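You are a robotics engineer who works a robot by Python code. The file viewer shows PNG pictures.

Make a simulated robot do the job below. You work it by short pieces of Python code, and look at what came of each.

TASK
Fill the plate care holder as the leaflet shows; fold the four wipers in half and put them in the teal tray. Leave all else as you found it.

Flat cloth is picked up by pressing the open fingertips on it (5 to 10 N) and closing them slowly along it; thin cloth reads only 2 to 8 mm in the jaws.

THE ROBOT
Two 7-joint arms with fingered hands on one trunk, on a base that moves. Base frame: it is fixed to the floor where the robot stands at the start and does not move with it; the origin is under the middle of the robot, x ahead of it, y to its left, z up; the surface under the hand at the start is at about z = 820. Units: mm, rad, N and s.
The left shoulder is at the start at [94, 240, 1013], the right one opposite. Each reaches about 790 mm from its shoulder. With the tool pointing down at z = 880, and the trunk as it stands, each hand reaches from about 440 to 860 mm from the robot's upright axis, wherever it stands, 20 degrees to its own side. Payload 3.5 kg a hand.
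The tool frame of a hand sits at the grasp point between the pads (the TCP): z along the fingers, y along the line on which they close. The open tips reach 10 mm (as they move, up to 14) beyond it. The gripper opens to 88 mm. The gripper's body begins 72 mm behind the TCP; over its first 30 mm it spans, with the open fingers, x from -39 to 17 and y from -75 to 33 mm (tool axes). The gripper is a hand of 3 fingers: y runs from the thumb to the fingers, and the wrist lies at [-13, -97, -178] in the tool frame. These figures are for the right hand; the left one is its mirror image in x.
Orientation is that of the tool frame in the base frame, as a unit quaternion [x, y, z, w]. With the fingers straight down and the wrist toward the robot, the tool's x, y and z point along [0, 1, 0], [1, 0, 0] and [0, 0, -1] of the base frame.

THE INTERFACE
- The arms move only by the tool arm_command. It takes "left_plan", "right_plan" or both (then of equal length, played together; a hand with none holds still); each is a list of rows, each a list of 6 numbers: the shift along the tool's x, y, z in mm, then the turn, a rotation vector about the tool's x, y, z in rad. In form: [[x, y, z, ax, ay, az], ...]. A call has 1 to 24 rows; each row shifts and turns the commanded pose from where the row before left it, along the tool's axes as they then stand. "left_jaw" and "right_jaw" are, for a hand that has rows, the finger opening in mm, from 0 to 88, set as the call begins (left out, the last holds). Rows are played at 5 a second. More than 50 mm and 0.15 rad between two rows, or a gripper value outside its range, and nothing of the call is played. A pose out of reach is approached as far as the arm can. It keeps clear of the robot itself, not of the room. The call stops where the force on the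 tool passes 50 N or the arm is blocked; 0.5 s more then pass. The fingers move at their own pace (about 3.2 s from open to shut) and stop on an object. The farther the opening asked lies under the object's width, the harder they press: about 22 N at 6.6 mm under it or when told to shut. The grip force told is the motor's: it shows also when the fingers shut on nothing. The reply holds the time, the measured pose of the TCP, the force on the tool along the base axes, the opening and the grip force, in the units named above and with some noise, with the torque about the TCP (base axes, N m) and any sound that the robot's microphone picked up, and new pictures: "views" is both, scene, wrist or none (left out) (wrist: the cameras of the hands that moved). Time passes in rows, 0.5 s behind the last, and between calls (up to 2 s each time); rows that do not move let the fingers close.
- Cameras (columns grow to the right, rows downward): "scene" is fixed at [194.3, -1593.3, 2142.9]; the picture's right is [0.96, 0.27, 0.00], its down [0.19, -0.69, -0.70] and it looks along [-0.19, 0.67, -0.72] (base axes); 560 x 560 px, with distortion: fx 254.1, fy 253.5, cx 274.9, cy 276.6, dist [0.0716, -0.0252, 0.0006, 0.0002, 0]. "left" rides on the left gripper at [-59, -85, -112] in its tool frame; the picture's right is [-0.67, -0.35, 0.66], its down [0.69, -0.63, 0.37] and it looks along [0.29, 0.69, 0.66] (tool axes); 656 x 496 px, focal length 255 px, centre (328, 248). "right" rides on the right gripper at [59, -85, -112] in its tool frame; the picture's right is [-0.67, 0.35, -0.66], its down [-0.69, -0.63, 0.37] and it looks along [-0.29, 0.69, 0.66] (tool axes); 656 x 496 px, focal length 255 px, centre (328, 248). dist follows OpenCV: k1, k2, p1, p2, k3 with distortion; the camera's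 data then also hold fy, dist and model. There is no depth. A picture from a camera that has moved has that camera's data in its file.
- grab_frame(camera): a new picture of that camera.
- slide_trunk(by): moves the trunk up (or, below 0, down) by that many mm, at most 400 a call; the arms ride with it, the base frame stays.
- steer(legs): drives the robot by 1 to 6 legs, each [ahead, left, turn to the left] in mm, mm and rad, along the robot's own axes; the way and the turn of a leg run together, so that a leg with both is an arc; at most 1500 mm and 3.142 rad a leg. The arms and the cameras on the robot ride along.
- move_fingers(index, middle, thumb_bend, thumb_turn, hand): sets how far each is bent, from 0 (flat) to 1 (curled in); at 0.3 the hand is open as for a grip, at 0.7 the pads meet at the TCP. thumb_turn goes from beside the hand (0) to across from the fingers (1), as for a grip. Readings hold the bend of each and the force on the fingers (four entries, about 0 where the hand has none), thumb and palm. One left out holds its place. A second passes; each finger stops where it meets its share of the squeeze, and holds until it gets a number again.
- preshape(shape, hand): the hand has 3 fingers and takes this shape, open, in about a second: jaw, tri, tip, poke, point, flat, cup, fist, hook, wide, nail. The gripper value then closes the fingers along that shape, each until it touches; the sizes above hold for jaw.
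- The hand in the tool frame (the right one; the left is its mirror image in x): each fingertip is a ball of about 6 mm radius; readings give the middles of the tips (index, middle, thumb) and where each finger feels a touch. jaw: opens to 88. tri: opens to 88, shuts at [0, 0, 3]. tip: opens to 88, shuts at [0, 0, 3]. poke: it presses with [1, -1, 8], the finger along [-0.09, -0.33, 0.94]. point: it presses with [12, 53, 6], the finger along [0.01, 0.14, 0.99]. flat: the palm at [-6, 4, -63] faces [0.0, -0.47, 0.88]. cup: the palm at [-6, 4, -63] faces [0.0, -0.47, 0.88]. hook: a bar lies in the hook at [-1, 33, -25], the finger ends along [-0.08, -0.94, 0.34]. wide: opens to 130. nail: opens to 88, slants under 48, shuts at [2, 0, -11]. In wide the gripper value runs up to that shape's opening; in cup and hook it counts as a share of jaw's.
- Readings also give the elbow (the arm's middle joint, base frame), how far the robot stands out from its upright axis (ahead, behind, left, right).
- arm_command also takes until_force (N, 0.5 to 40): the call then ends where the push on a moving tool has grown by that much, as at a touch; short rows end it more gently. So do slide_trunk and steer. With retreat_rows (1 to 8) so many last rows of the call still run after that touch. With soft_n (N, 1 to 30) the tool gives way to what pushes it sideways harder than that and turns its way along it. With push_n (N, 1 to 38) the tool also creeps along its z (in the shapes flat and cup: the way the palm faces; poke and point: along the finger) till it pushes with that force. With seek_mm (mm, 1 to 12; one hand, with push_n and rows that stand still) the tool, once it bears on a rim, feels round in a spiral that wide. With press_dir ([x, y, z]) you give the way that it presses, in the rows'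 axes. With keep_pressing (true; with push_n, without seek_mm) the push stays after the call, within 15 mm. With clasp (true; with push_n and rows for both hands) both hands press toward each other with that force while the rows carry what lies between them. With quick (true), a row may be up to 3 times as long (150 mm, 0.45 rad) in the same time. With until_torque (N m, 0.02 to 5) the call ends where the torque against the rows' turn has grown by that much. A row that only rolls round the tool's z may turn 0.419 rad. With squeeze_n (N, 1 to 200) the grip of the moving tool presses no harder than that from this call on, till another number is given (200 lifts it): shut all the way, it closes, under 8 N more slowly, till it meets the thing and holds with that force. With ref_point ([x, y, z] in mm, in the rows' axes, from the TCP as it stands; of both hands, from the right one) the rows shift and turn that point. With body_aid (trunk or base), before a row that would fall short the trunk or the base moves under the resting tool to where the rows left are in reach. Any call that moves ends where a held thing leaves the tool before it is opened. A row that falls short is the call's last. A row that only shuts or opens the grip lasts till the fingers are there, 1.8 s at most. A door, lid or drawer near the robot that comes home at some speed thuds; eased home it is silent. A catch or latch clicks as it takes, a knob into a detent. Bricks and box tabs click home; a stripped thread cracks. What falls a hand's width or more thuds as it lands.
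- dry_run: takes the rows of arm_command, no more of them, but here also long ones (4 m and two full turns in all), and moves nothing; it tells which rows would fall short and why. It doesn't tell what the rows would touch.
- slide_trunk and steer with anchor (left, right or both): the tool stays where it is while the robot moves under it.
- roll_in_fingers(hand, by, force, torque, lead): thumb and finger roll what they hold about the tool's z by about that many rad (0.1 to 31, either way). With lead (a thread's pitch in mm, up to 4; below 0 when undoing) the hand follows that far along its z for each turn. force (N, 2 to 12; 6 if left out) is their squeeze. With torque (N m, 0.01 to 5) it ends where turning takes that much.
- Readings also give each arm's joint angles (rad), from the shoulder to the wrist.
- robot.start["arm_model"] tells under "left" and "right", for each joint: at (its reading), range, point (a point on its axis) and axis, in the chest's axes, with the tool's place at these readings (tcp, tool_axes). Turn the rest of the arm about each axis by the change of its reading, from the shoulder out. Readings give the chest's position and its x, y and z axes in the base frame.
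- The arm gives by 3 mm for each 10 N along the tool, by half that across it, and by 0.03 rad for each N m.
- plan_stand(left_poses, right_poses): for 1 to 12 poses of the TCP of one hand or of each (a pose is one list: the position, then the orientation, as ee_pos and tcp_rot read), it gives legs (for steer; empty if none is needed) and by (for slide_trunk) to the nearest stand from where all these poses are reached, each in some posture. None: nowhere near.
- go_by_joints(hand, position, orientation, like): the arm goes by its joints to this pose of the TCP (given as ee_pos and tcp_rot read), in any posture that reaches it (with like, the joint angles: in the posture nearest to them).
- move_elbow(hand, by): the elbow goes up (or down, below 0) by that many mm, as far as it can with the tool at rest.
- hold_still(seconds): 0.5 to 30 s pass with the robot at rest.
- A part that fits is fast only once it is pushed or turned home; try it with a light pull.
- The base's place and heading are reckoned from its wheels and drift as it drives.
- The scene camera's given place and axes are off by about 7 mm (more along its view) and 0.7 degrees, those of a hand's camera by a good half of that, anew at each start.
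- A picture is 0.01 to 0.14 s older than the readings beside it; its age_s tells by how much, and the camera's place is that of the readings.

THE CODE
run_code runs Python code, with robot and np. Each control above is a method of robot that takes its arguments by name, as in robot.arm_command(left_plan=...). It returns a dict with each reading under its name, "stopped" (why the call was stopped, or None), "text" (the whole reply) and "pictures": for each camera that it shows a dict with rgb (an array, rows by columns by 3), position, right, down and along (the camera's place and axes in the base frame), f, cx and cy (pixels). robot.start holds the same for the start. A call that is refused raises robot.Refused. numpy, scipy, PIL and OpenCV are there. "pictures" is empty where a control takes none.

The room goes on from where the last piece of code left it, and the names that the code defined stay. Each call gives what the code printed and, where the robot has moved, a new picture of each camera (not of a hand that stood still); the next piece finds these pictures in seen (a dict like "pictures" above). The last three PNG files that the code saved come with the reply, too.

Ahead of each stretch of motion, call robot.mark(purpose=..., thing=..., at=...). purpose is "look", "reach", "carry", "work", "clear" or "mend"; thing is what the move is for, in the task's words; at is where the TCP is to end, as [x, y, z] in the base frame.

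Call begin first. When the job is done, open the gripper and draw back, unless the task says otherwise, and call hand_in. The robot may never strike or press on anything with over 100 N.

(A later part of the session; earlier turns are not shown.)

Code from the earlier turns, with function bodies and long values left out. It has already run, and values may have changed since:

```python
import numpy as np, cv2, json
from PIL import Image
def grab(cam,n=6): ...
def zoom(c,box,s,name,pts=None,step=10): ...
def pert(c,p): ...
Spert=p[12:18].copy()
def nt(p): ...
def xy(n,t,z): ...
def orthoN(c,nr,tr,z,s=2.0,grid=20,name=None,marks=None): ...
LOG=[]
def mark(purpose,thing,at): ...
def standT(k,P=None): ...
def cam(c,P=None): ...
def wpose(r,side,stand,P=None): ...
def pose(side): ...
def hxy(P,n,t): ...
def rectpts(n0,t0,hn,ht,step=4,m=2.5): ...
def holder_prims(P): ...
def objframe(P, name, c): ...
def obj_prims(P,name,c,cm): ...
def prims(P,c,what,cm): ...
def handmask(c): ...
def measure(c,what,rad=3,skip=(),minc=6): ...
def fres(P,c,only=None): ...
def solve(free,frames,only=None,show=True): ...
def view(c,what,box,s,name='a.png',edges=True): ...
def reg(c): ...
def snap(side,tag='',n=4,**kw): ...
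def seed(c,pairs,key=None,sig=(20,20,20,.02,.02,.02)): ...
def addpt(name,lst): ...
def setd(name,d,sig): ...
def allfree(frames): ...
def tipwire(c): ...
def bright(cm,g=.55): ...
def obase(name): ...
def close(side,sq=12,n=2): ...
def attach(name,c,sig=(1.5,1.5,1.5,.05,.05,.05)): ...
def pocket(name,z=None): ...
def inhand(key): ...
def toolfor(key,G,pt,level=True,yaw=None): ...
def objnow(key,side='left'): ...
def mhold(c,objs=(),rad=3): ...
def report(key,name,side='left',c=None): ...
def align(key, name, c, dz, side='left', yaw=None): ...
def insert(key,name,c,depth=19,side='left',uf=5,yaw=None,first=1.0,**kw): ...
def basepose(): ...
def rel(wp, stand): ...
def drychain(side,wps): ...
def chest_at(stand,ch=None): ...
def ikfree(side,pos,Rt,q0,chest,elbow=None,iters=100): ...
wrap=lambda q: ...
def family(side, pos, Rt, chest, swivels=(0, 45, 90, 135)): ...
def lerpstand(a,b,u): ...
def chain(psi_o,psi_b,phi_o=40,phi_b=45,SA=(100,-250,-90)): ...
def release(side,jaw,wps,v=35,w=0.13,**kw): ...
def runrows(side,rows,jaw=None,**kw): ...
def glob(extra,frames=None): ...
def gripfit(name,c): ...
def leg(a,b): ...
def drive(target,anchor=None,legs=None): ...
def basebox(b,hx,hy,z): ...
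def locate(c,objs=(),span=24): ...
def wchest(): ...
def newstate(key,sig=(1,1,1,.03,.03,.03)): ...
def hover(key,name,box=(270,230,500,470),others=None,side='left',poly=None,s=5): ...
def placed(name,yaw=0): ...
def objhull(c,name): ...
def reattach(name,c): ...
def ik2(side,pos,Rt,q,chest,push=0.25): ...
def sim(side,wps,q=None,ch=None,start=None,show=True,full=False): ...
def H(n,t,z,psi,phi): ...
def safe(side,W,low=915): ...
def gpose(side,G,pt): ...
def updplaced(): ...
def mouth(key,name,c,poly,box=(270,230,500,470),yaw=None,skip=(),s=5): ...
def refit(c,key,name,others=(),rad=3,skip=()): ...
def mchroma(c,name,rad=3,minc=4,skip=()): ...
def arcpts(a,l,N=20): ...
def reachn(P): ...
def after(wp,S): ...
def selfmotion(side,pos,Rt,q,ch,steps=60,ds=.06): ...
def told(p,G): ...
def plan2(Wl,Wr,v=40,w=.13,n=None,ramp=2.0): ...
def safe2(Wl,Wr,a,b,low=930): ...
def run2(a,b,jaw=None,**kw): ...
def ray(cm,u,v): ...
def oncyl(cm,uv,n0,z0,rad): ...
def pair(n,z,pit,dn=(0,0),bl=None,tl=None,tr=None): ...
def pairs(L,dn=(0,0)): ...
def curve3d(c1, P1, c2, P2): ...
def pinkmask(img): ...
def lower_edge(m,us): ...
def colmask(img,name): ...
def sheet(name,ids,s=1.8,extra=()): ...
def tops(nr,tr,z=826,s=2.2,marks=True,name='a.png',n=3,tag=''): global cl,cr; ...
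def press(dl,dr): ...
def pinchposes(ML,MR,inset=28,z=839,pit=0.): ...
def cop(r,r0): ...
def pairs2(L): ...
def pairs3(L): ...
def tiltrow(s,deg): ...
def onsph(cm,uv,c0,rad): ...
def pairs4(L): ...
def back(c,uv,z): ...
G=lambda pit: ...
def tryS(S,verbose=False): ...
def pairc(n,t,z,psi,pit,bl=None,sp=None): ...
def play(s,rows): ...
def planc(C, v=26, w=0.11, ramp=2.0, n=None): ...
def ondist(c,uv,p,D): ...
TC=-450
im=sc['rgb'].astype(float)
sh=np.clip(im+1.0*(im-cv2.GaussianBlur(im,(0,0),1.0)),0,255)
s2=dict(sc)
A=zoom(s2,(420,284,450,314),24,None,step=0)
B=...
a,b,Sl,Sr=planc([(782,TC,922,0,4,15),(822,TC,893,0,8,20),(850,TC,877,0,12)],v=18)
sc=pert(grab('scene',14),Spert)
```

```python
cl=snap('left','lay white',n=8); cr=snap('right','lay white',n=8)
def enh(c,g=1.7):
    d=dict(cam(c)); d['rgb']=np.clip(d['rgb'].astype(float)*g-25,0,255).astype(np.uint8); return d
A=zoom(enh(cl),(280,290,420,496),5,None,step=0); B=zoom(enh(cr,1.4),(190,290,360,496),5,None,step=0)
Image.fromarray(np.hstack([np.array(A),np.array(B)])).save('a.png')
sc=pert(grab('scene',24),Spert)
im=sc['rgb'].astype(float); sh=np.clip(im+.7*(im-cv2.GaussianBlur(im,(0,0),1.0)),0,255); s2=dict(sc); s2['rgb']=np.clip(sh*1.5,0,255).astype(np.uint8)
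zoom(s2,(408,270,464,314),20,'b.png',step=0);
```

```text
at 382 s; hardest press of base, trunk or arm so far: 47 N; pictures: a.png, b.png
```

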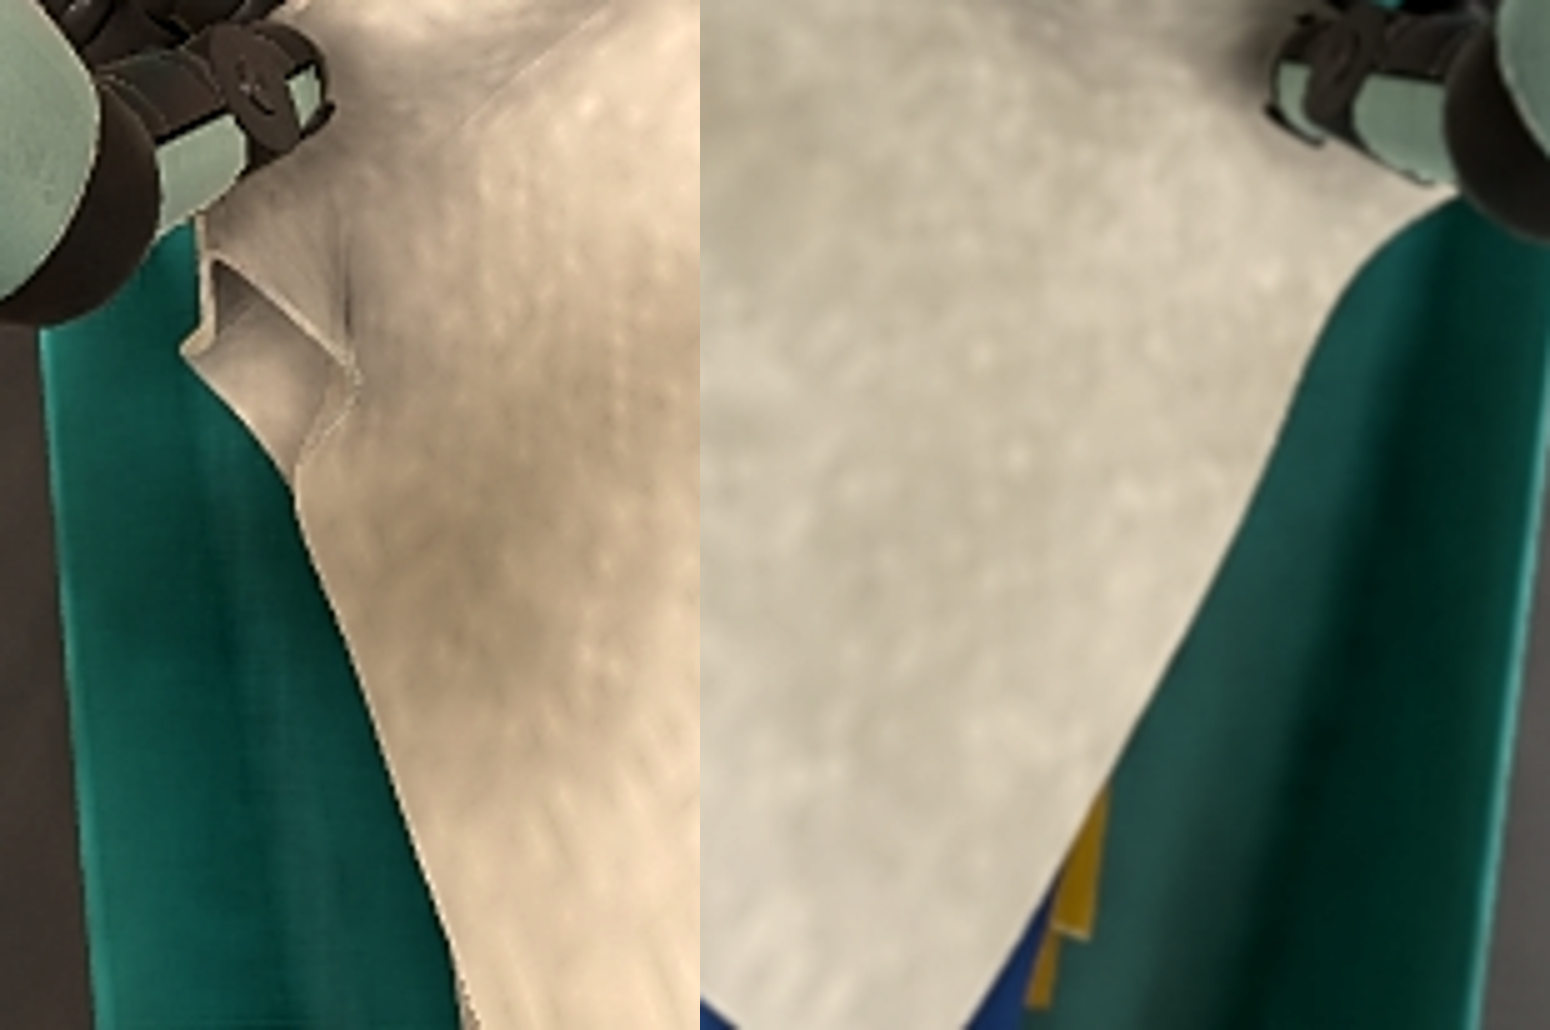

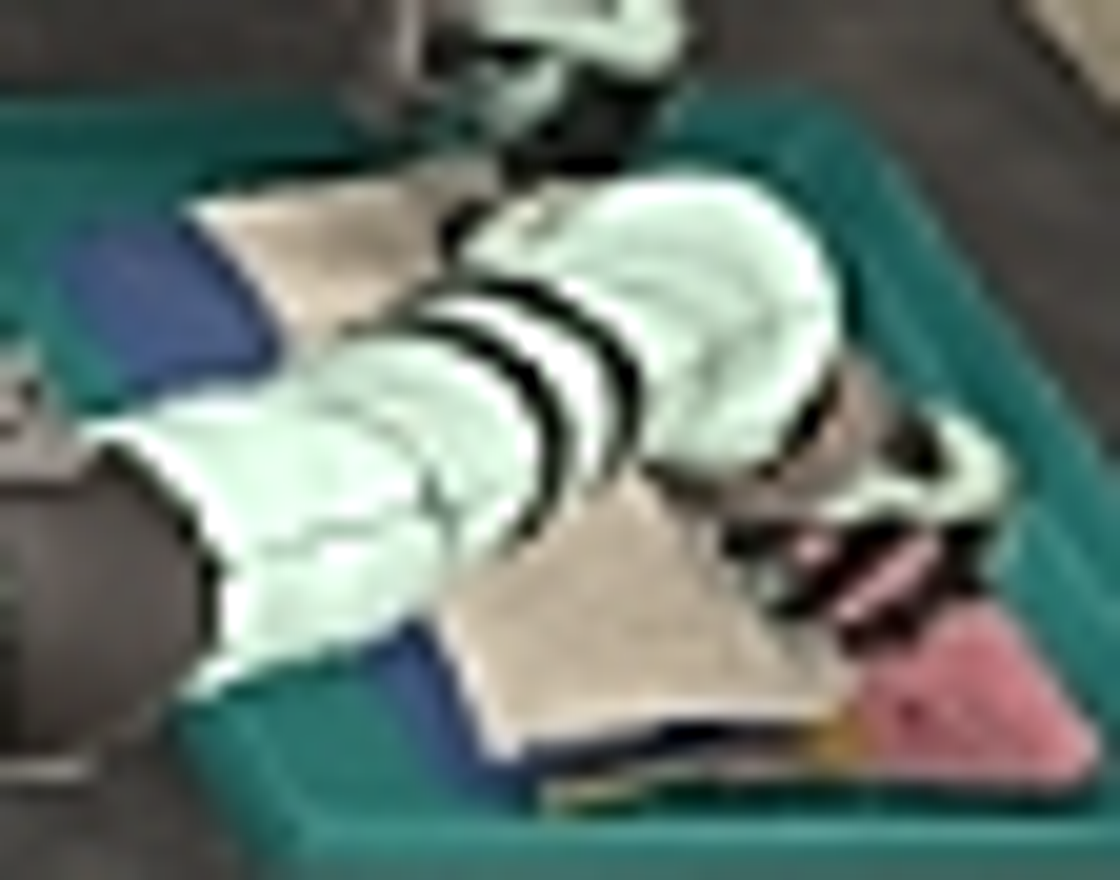

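```python
a,b,Sl,Sr=planc([(872,TC,872,0,15)],v=9,n=4)
mark('carry','white wiper',Sl[-1][0])
r=run2(a,b)
print(nt(pose('left')[0]),nt(pose('right')[0]))
tops((700,940),(-620,-280),z=835,s=2.2,name='a.png',n=3,tag='lay white')
sc=pert(grab('scene',20),Spert); orthoN(sc,(640,1020),(-650,-260),833,2,20,name='c.png')
im=sc['rgb'].astype(float); sh=np.clip(im+.7*(im-cv2.GaussianBlur(im,(0,0),1.0)),0,255); s2=dict(sc); s2['rgb']=np.clip(sh*1.5,0,255).astype(np.uint8)
zoom(s2,(408,270,464,314),20,'b.png',step=0);
```

```text
left elbow lowest 1018 err 0.0 q [ 1.84  0.47 -1.23  0.63  1.2  -0.98  1.03]
right elbow lowest 1057 err 0.0 q [ 2.01  0.5  -1.8   0.68 -1.98  0.79 -2.44]
4 rows: every row is in reach
t 383.9 stopped: None
left nt [ 861.  -370.8  872. ] F [1.8, -2.4, -1.2] w 2.4 g 20.2 ff [0.1, 0.0, 0.0, 0.1, 0.0, 0.0] elbow [ 456. -232. 1019.] q [1.836, 0.471, -1.222, 0.639, 1.197, -0.981, 1.023]
right nt [ 859.6 -558.2  872.3] F [-0.2, 1.7, 0.7] w 0.0 g 19.8 ff [0.1, 0.1, 0.1, 0.1, 0.0, 0.0] elbow [ 455. -690. 1059.] q [2.011, 0.504, -1.803, 0.677, -1.974, 0.789, -2.431]
{"left joints allow a turn about the tool's z of": [0.349, -0.349], "right joints allow a turn about the tool's z of": [0.349, -0.175], 'hardest press of base, trunk or arm so far': '47 N', 'stops so far': 1}
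[ 871.661 -356.626  871.865] [ 871.525 -543.997  872.187]
at 384 s; hardest press of base, trunk or arm so far: 47 N; pictures: scene, right, left, a.png, c.png, b.png
```

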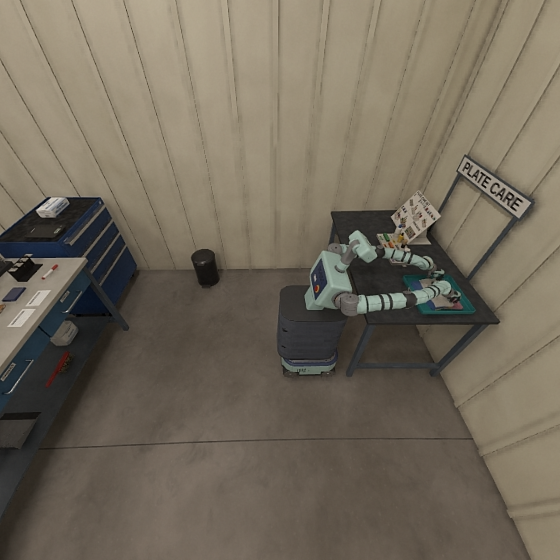

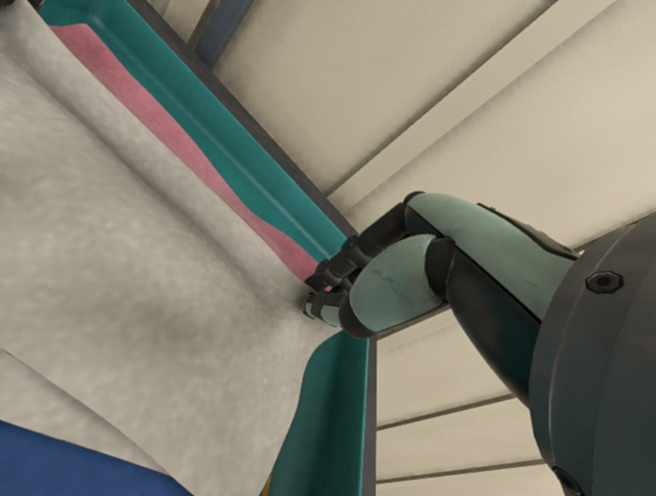

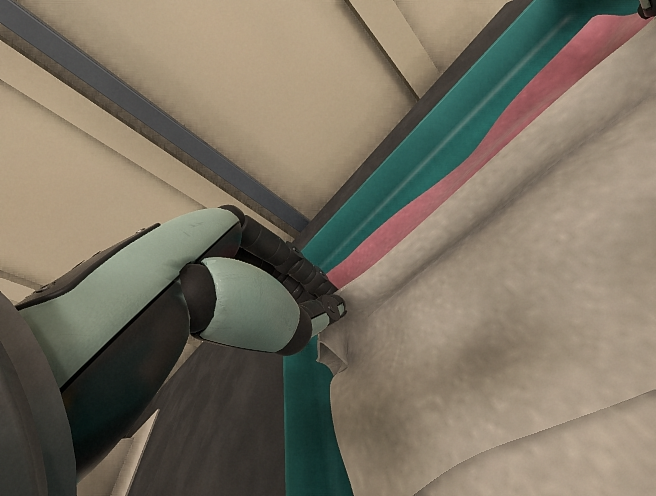

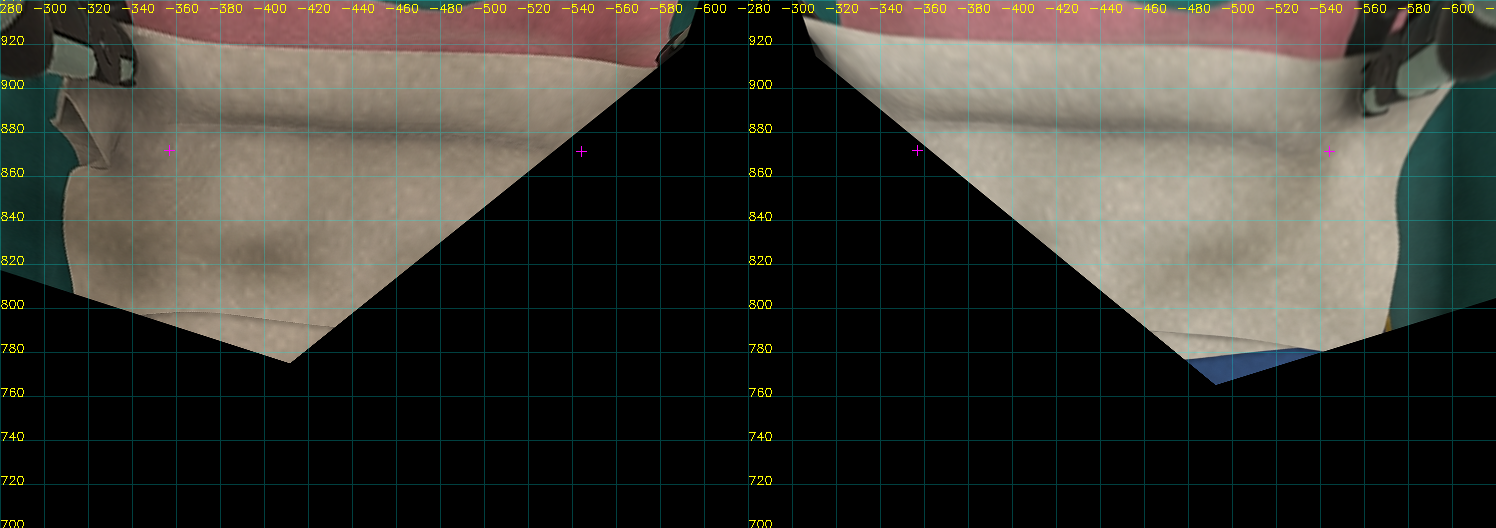

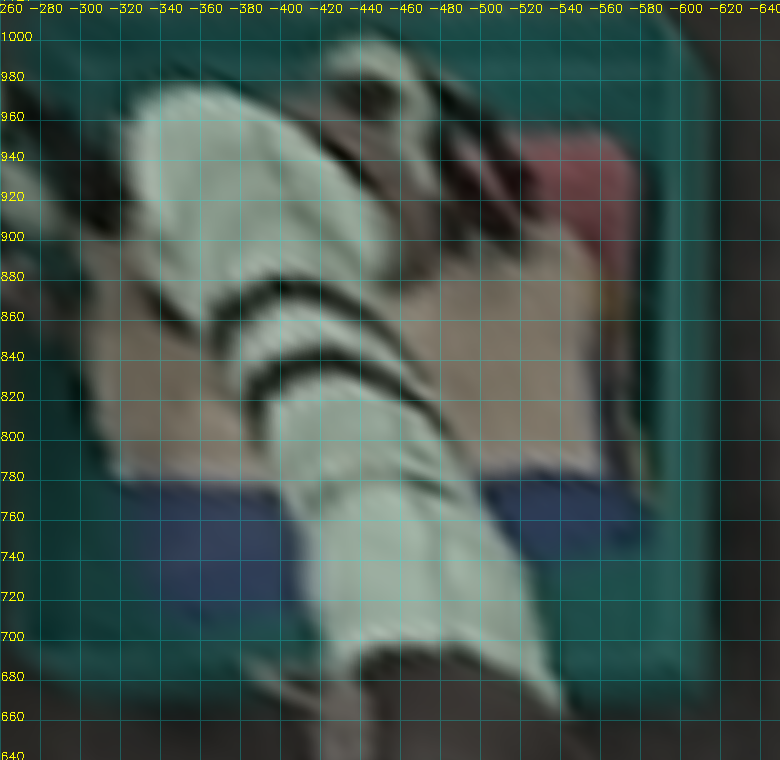

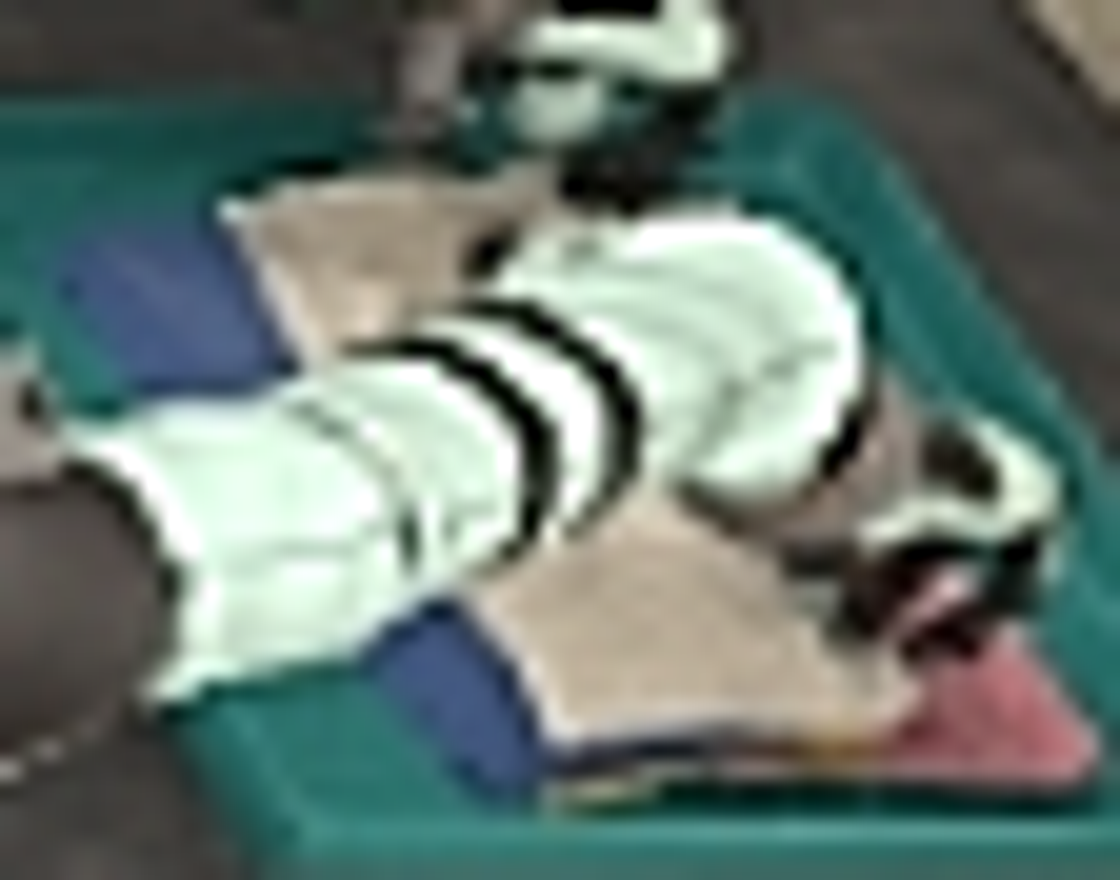

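```python
Wl,Wr=pairs4([(855,873,872,872,15)])
a,b=plan2(Wl,Wr,n=4); safe2(Wl,Wr,a,b)
mark('work','white wiper',Wl[-1][0])
r=run2(a,b)
print(nt(pose('left')[0]),nt(pose('right')[0]))
tops((700,940),(-620,-280),z=835,s=2.2,name='a.png',n=3,tag='lay white')
sc=pert(grab('scene',20),Spert); orthoN(sc,(640,1020),(-650,-260),833,2,20,name='c.png');
```

```text
left elbow lowest 1017 err 0.0 q [ 1.81  0.56 -1.24  0.84  1.17 -1.06  1.17]
right elbow lowest 1057 err 0.0 q [ 2.01  0.5  -1.81  0.68 -1.97  0.79 -2.43]
4 rows: every row is in reach
t 385.4 stopped: None
left nt [ 843.7 -370.4  873.1] F [1.7, -1.6, -1.8] w 2.4 g 19.4 ff [0.1, 0.0, 0.0, 0.0, 0.1, 0.0] elbow [ 456. -203. 1025.] q [1.834, 0.569, -1.29, 0.85, 1.19, -1.049, 1.192]
right nt [ 860.3 -557.5  872.6] F [-1.2, 1.4, 0.6] w 0.0 g 20.5 ff [0.0, 0.1, 0.1, 0.1, 0.0, 0.0] elbow [ 455. -687. 1058.] q [2.011, 0.494, -1.803, 0.656, -1.965, 0.796, -2.452]
{"left joints allow a turn about the tool's z of": [0.698, -0.524], "right joints allow a turn about the tool's z of": [0.349, -0.175], 'hardest press of base, trunk or arm so far': '47 N', 'stops so far': 1}
[ 854.315 -356.359  872.965] [ 872.261 -543.277  872.487]
at 385 s; hardest press of base, trunk or arm so far: 47 N; pictures: scene, left, a.png, c.png
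```

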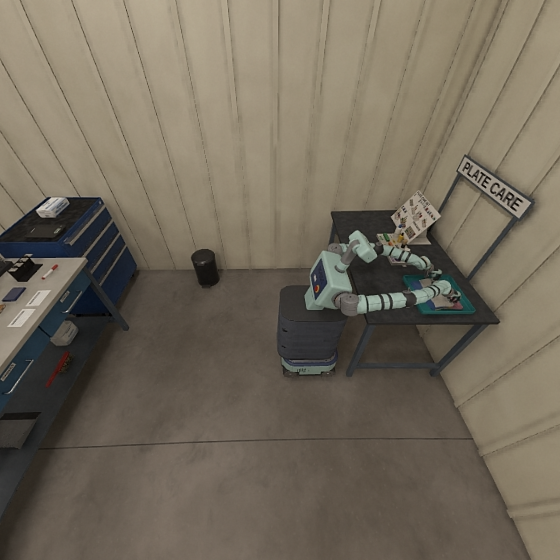

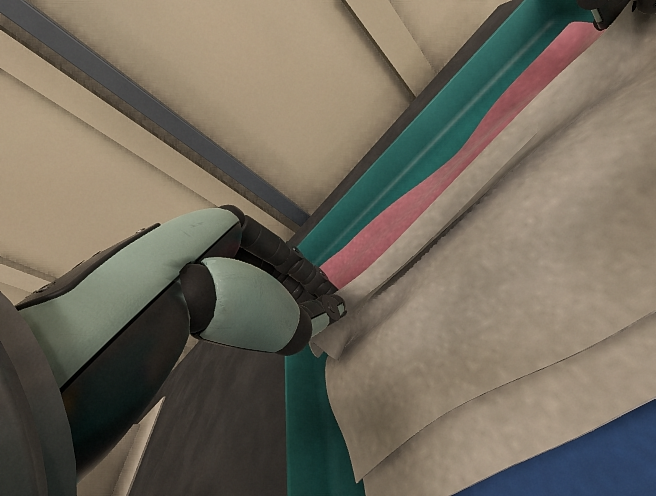

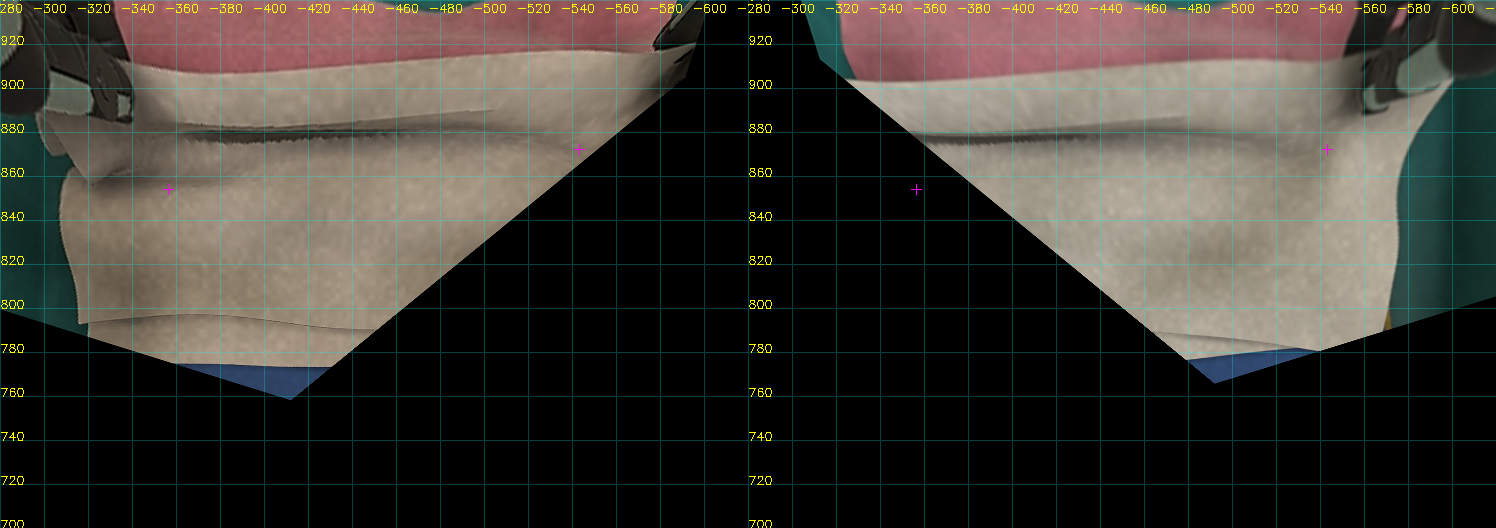

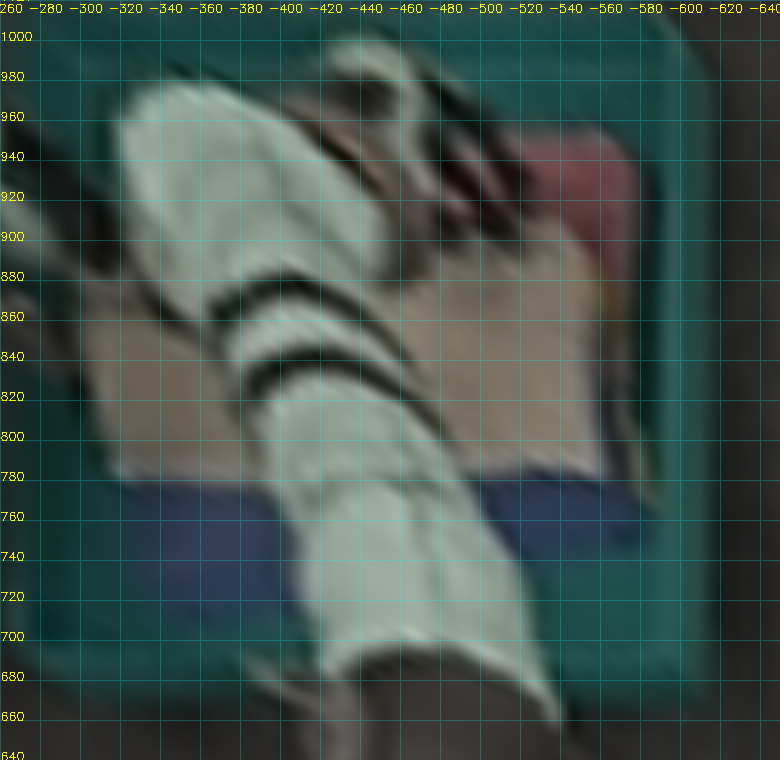

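```python
Wl,Wr=pairs4([(888,871,888,871,24)])
a,b=plan2(Wl,Wr,n=6,ramp=.5); safe2(Wl,Wr,a,b)
mark('clear','white wiper',Wl[-1][0])
r=run2(a,b,jaw=34)
print(nt(pose('left')[0]),nt(pose('right')[0]))
tops((740,980),(-620,-280),z=840,s=2.2,name='a.png',n=3,tag='open white')
```

```text
left elbow lowest 1011 err 0.0 q [ 1.82  0.5  -1.33  0.7   0.98 -0.83  1.21]
right elbow lowest 1053 err 0.0 q [ 2.    0.51 -1.88  0.74 -2.23  0.66 -2.08]
6 rows: every row is in reach
t 387.1 stopped: None
left nt [ 878.7 -371.4  870.7] F [1.8, -1.8, -1.0] w 35.0 g 0.0 ff [0.0, 0.0, 0.0, 0.0, 0.0, 0.1] elbow [ 456. -227. 1012.] q [1.822, 0.482, -1.316, 0.67, 1.0, -0.815, 1.173]
right nt [ 875.8 -558.2  870.6] F [0.1, 0.1, 1.3] w 33.7 g 0.1 ff [0.0, 0.1, 0.0, 0.1, 0.0, 0.0] elbow [ 455. -692. 1054.] q [2.0, 0.506, -1.876, 0.728, -2.222, 0.665, -2.093]
{"left joints allow a turn about the tool's z of": [0.175, -0.349], "right joints allow a turn about the tool's z of": [0.524, -0.175], 'hardest press of base, trunk or arm so far': '47 N', 'stops so far': 1}
[ 889.363 -357.104  870.565] [ 887.721 -543.921  870.487]
at 387 s; hardest press of base, trunk or arm so far: 47 N; pictures: scene, right, left, a.png
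```

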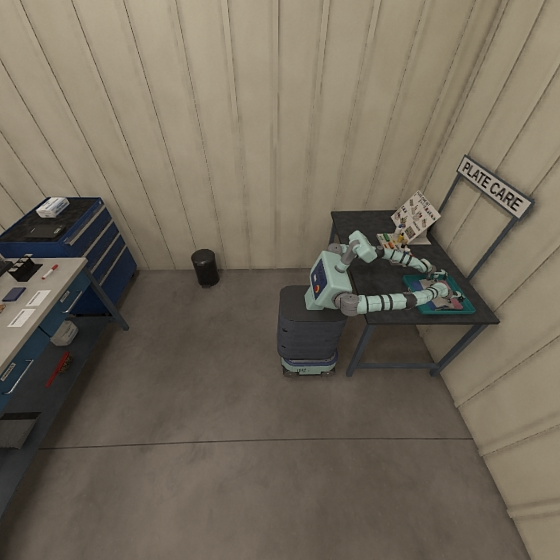

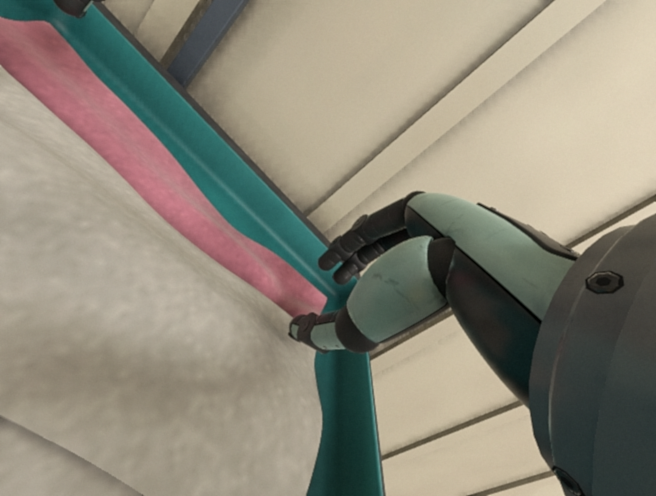

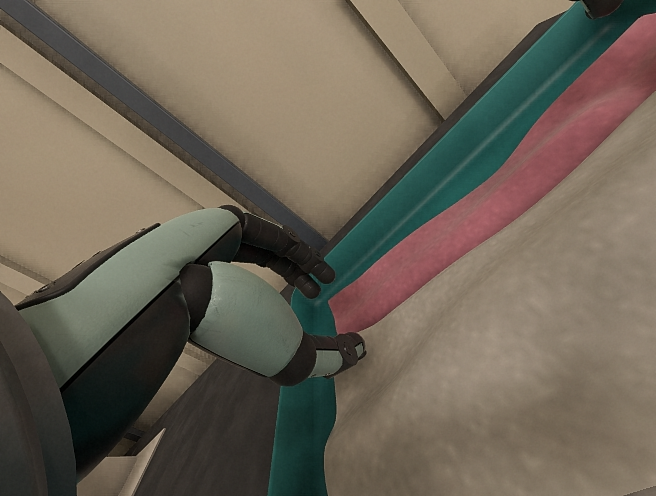

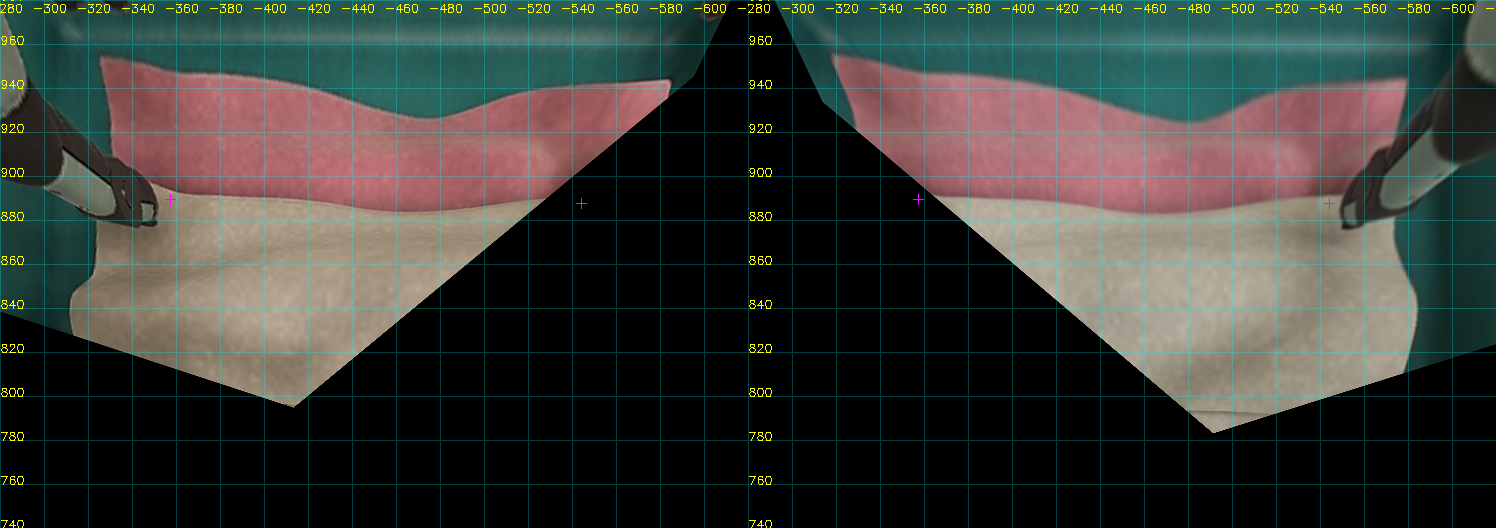

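```python
Wl,Wr=pairs4([(885,905,885,905,22,22),(775,955,775,955,8)])
a,b=plan2(Wl,Wr,v=32); safe2(Wl,Wr,a,b)
mark('clear','white wiper',Wl[-1][0])
r=run2(a,b,jaw=56)
tops((660,1000),(-630,-280),z=838,s=2.0,name='a.png',n=3,tag='laid white')
```

```text
left elbow lowest 1016 err 0.0 q [ 1.94  0.78 -1.22  1.26  1.49 -1.47  1.39]
right elbow lowest 1059 err 0.0 q [ 2.3   0.8  -1.89  1.27 -1.98  1.06 -2.32]
7 rows: every row is in reach
t 389.4 stopped: None
left nt [ 762.1 -369.5  954.3] F [1.1, -0.9, -1.8] w 53.6 g 0.1 ff [0.1, 0.0, 0.1, 0.0, 0.0, 0.1] elbow [ 440. -150. 1075.] q [1.936, 0.785, -1.225, 1.267, 1.477, -1.475, 1.4]
right nt [ 762.7 -557.8  954.3] F [-0.3, -0.1, -0.2] w 56.3 g 0.1 ff [0.0, 0.1, 0.0, 0.1, 0.1, 0.0] elbow [ 419. -757. 1160.] q [2.297, 0.805, -1.883, 1.281, -1.99, 1.047, -2.299]
{"left joints allow a turn about the tool's z of": [1.396, -1.047], "right joints allow a turn about the tool's z of": [1.047, -0.349], 'hardest press of base, trunk or arm so far': '47 N', 'stops so far': 1}
at 389 s; hardest press of base, trunk or arm so far: 47 N; pictures: scene, right, left, a.png
```

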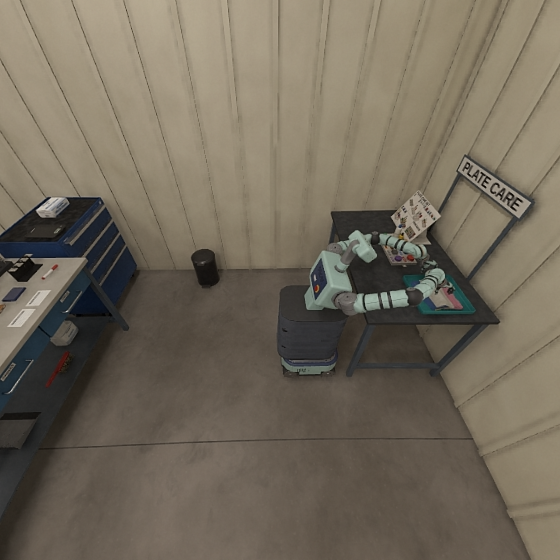

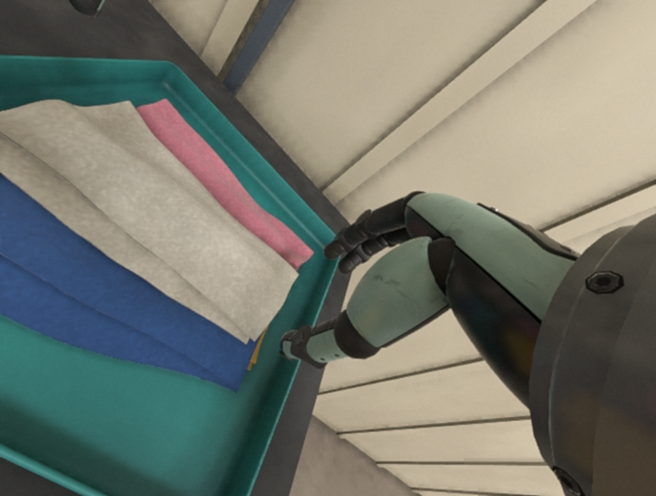

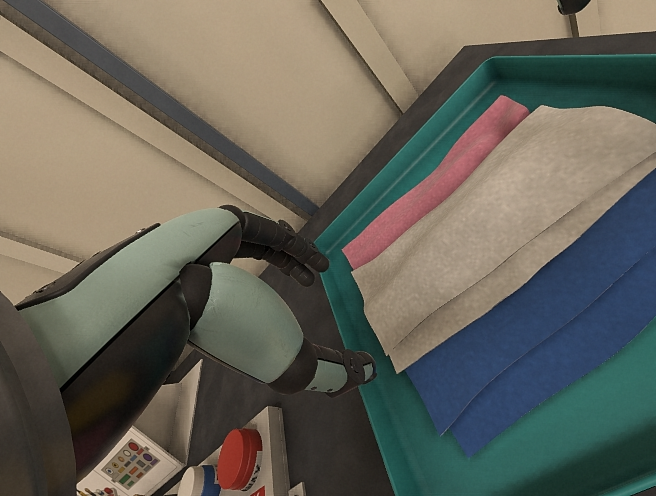

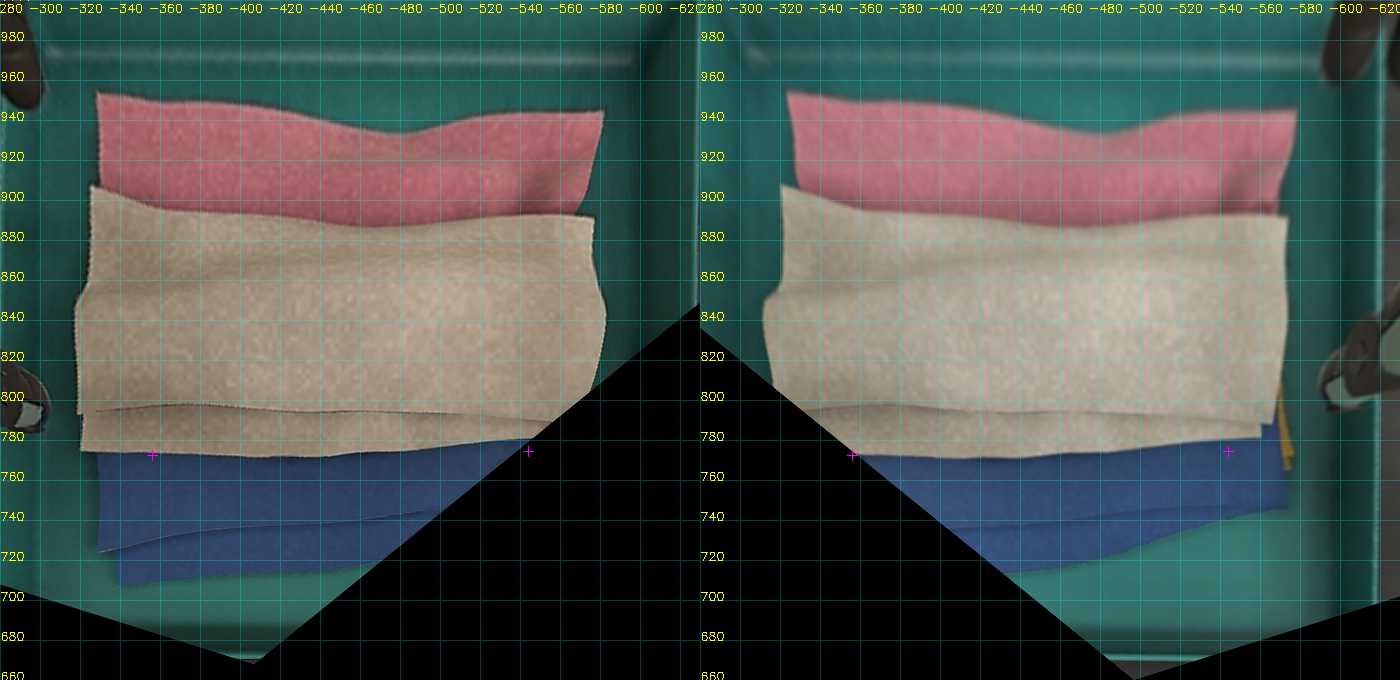

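```python
Wl,Wr=pairs4([(555,975,555,975,0)])
a,b=plan2(Wl,Wr,v=38); safe2(Wl,Wr,a,b)
mark('clear','wipers in the teal tray',Wl[-1][0])
r=run2(a,b)
tops((640,1020),(-650,-260),z=856,s=1.8,name='a.png',n=4,tag='final')
sc=pert(grab('scene',20),Spert); sc0=robot.start['pictures']['scene']
A=zoom(sc,(320,180,510,335),4,None,step=0); B=zoom(sc0,(320,180,510,335),4,None,step=0)
Image.fromarray(np.hstack([np.array(B),np.array(A)])).save('b.png')
lw=[c for c in LOG if c['tag']=='lift white']
I1=zoom(cam(cl),(130,320,310,490),4,None,step=0); I2=zoom(cam(lw[1]),(250,150,450,440),2,None,step=0); I3=zoom(cam(lw[0]),(370,0,656,180),2,None,step=0)
cv=Image.new('RGB',(720+400+572,680)); cv.paste(I1,(0,0)); cv.paste(I2,(720,0)); cv.paste(I3,(1120,0)); cv.save('c.png')
```

```text
left elbow lowest 1078 err 0.0 q [ 2.12  1.13 -1.28  2.11  1.94 -1.84  2.05]
right elbow lowest 1167 err 0.0 q [ 2.62  1.12 -1.9   2.12 -2.02  1.36 -1.98]
8 rows: every row is in reach
t 392.0 stopped: None
left nt [ 545.1 -369.9  975.2] F [-0.7, 0.4, -1.3] w 53.6 g 0.1 ff [0.1, 0.1, 0.0, 0.0, 0.1, 0.0] elbow [ 388.  -75. 1137.] q [2.112, 1.121, -1.274, 2.107, 1.93, -1.843, 2.056]
right nt [ 543.3 -556.   976.4] F [1.0, -0.6, 0.1] w 56.3 g 0.2 ff [0.1, 0.0, 0.0, 0.1, 0.0, 0.0] elbow [ 338. -826. 1230.] q [2.628, 1.115, -1.906, 2.11, -2.007, 1.349, -1.986]
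{"left joints allow a turn about the tool's z of": [2.094, -1.396], "right joints allow a turn about the tool's z of": [5.411, -0.698], 'hardest press of base, trunk or arm so far': '47 N', 'stops so far': 1}
at 392 s; hardest press of base, trunk or arm so far: 47 N; pictures: scene, right, left, a.png, b.png, c.png
```

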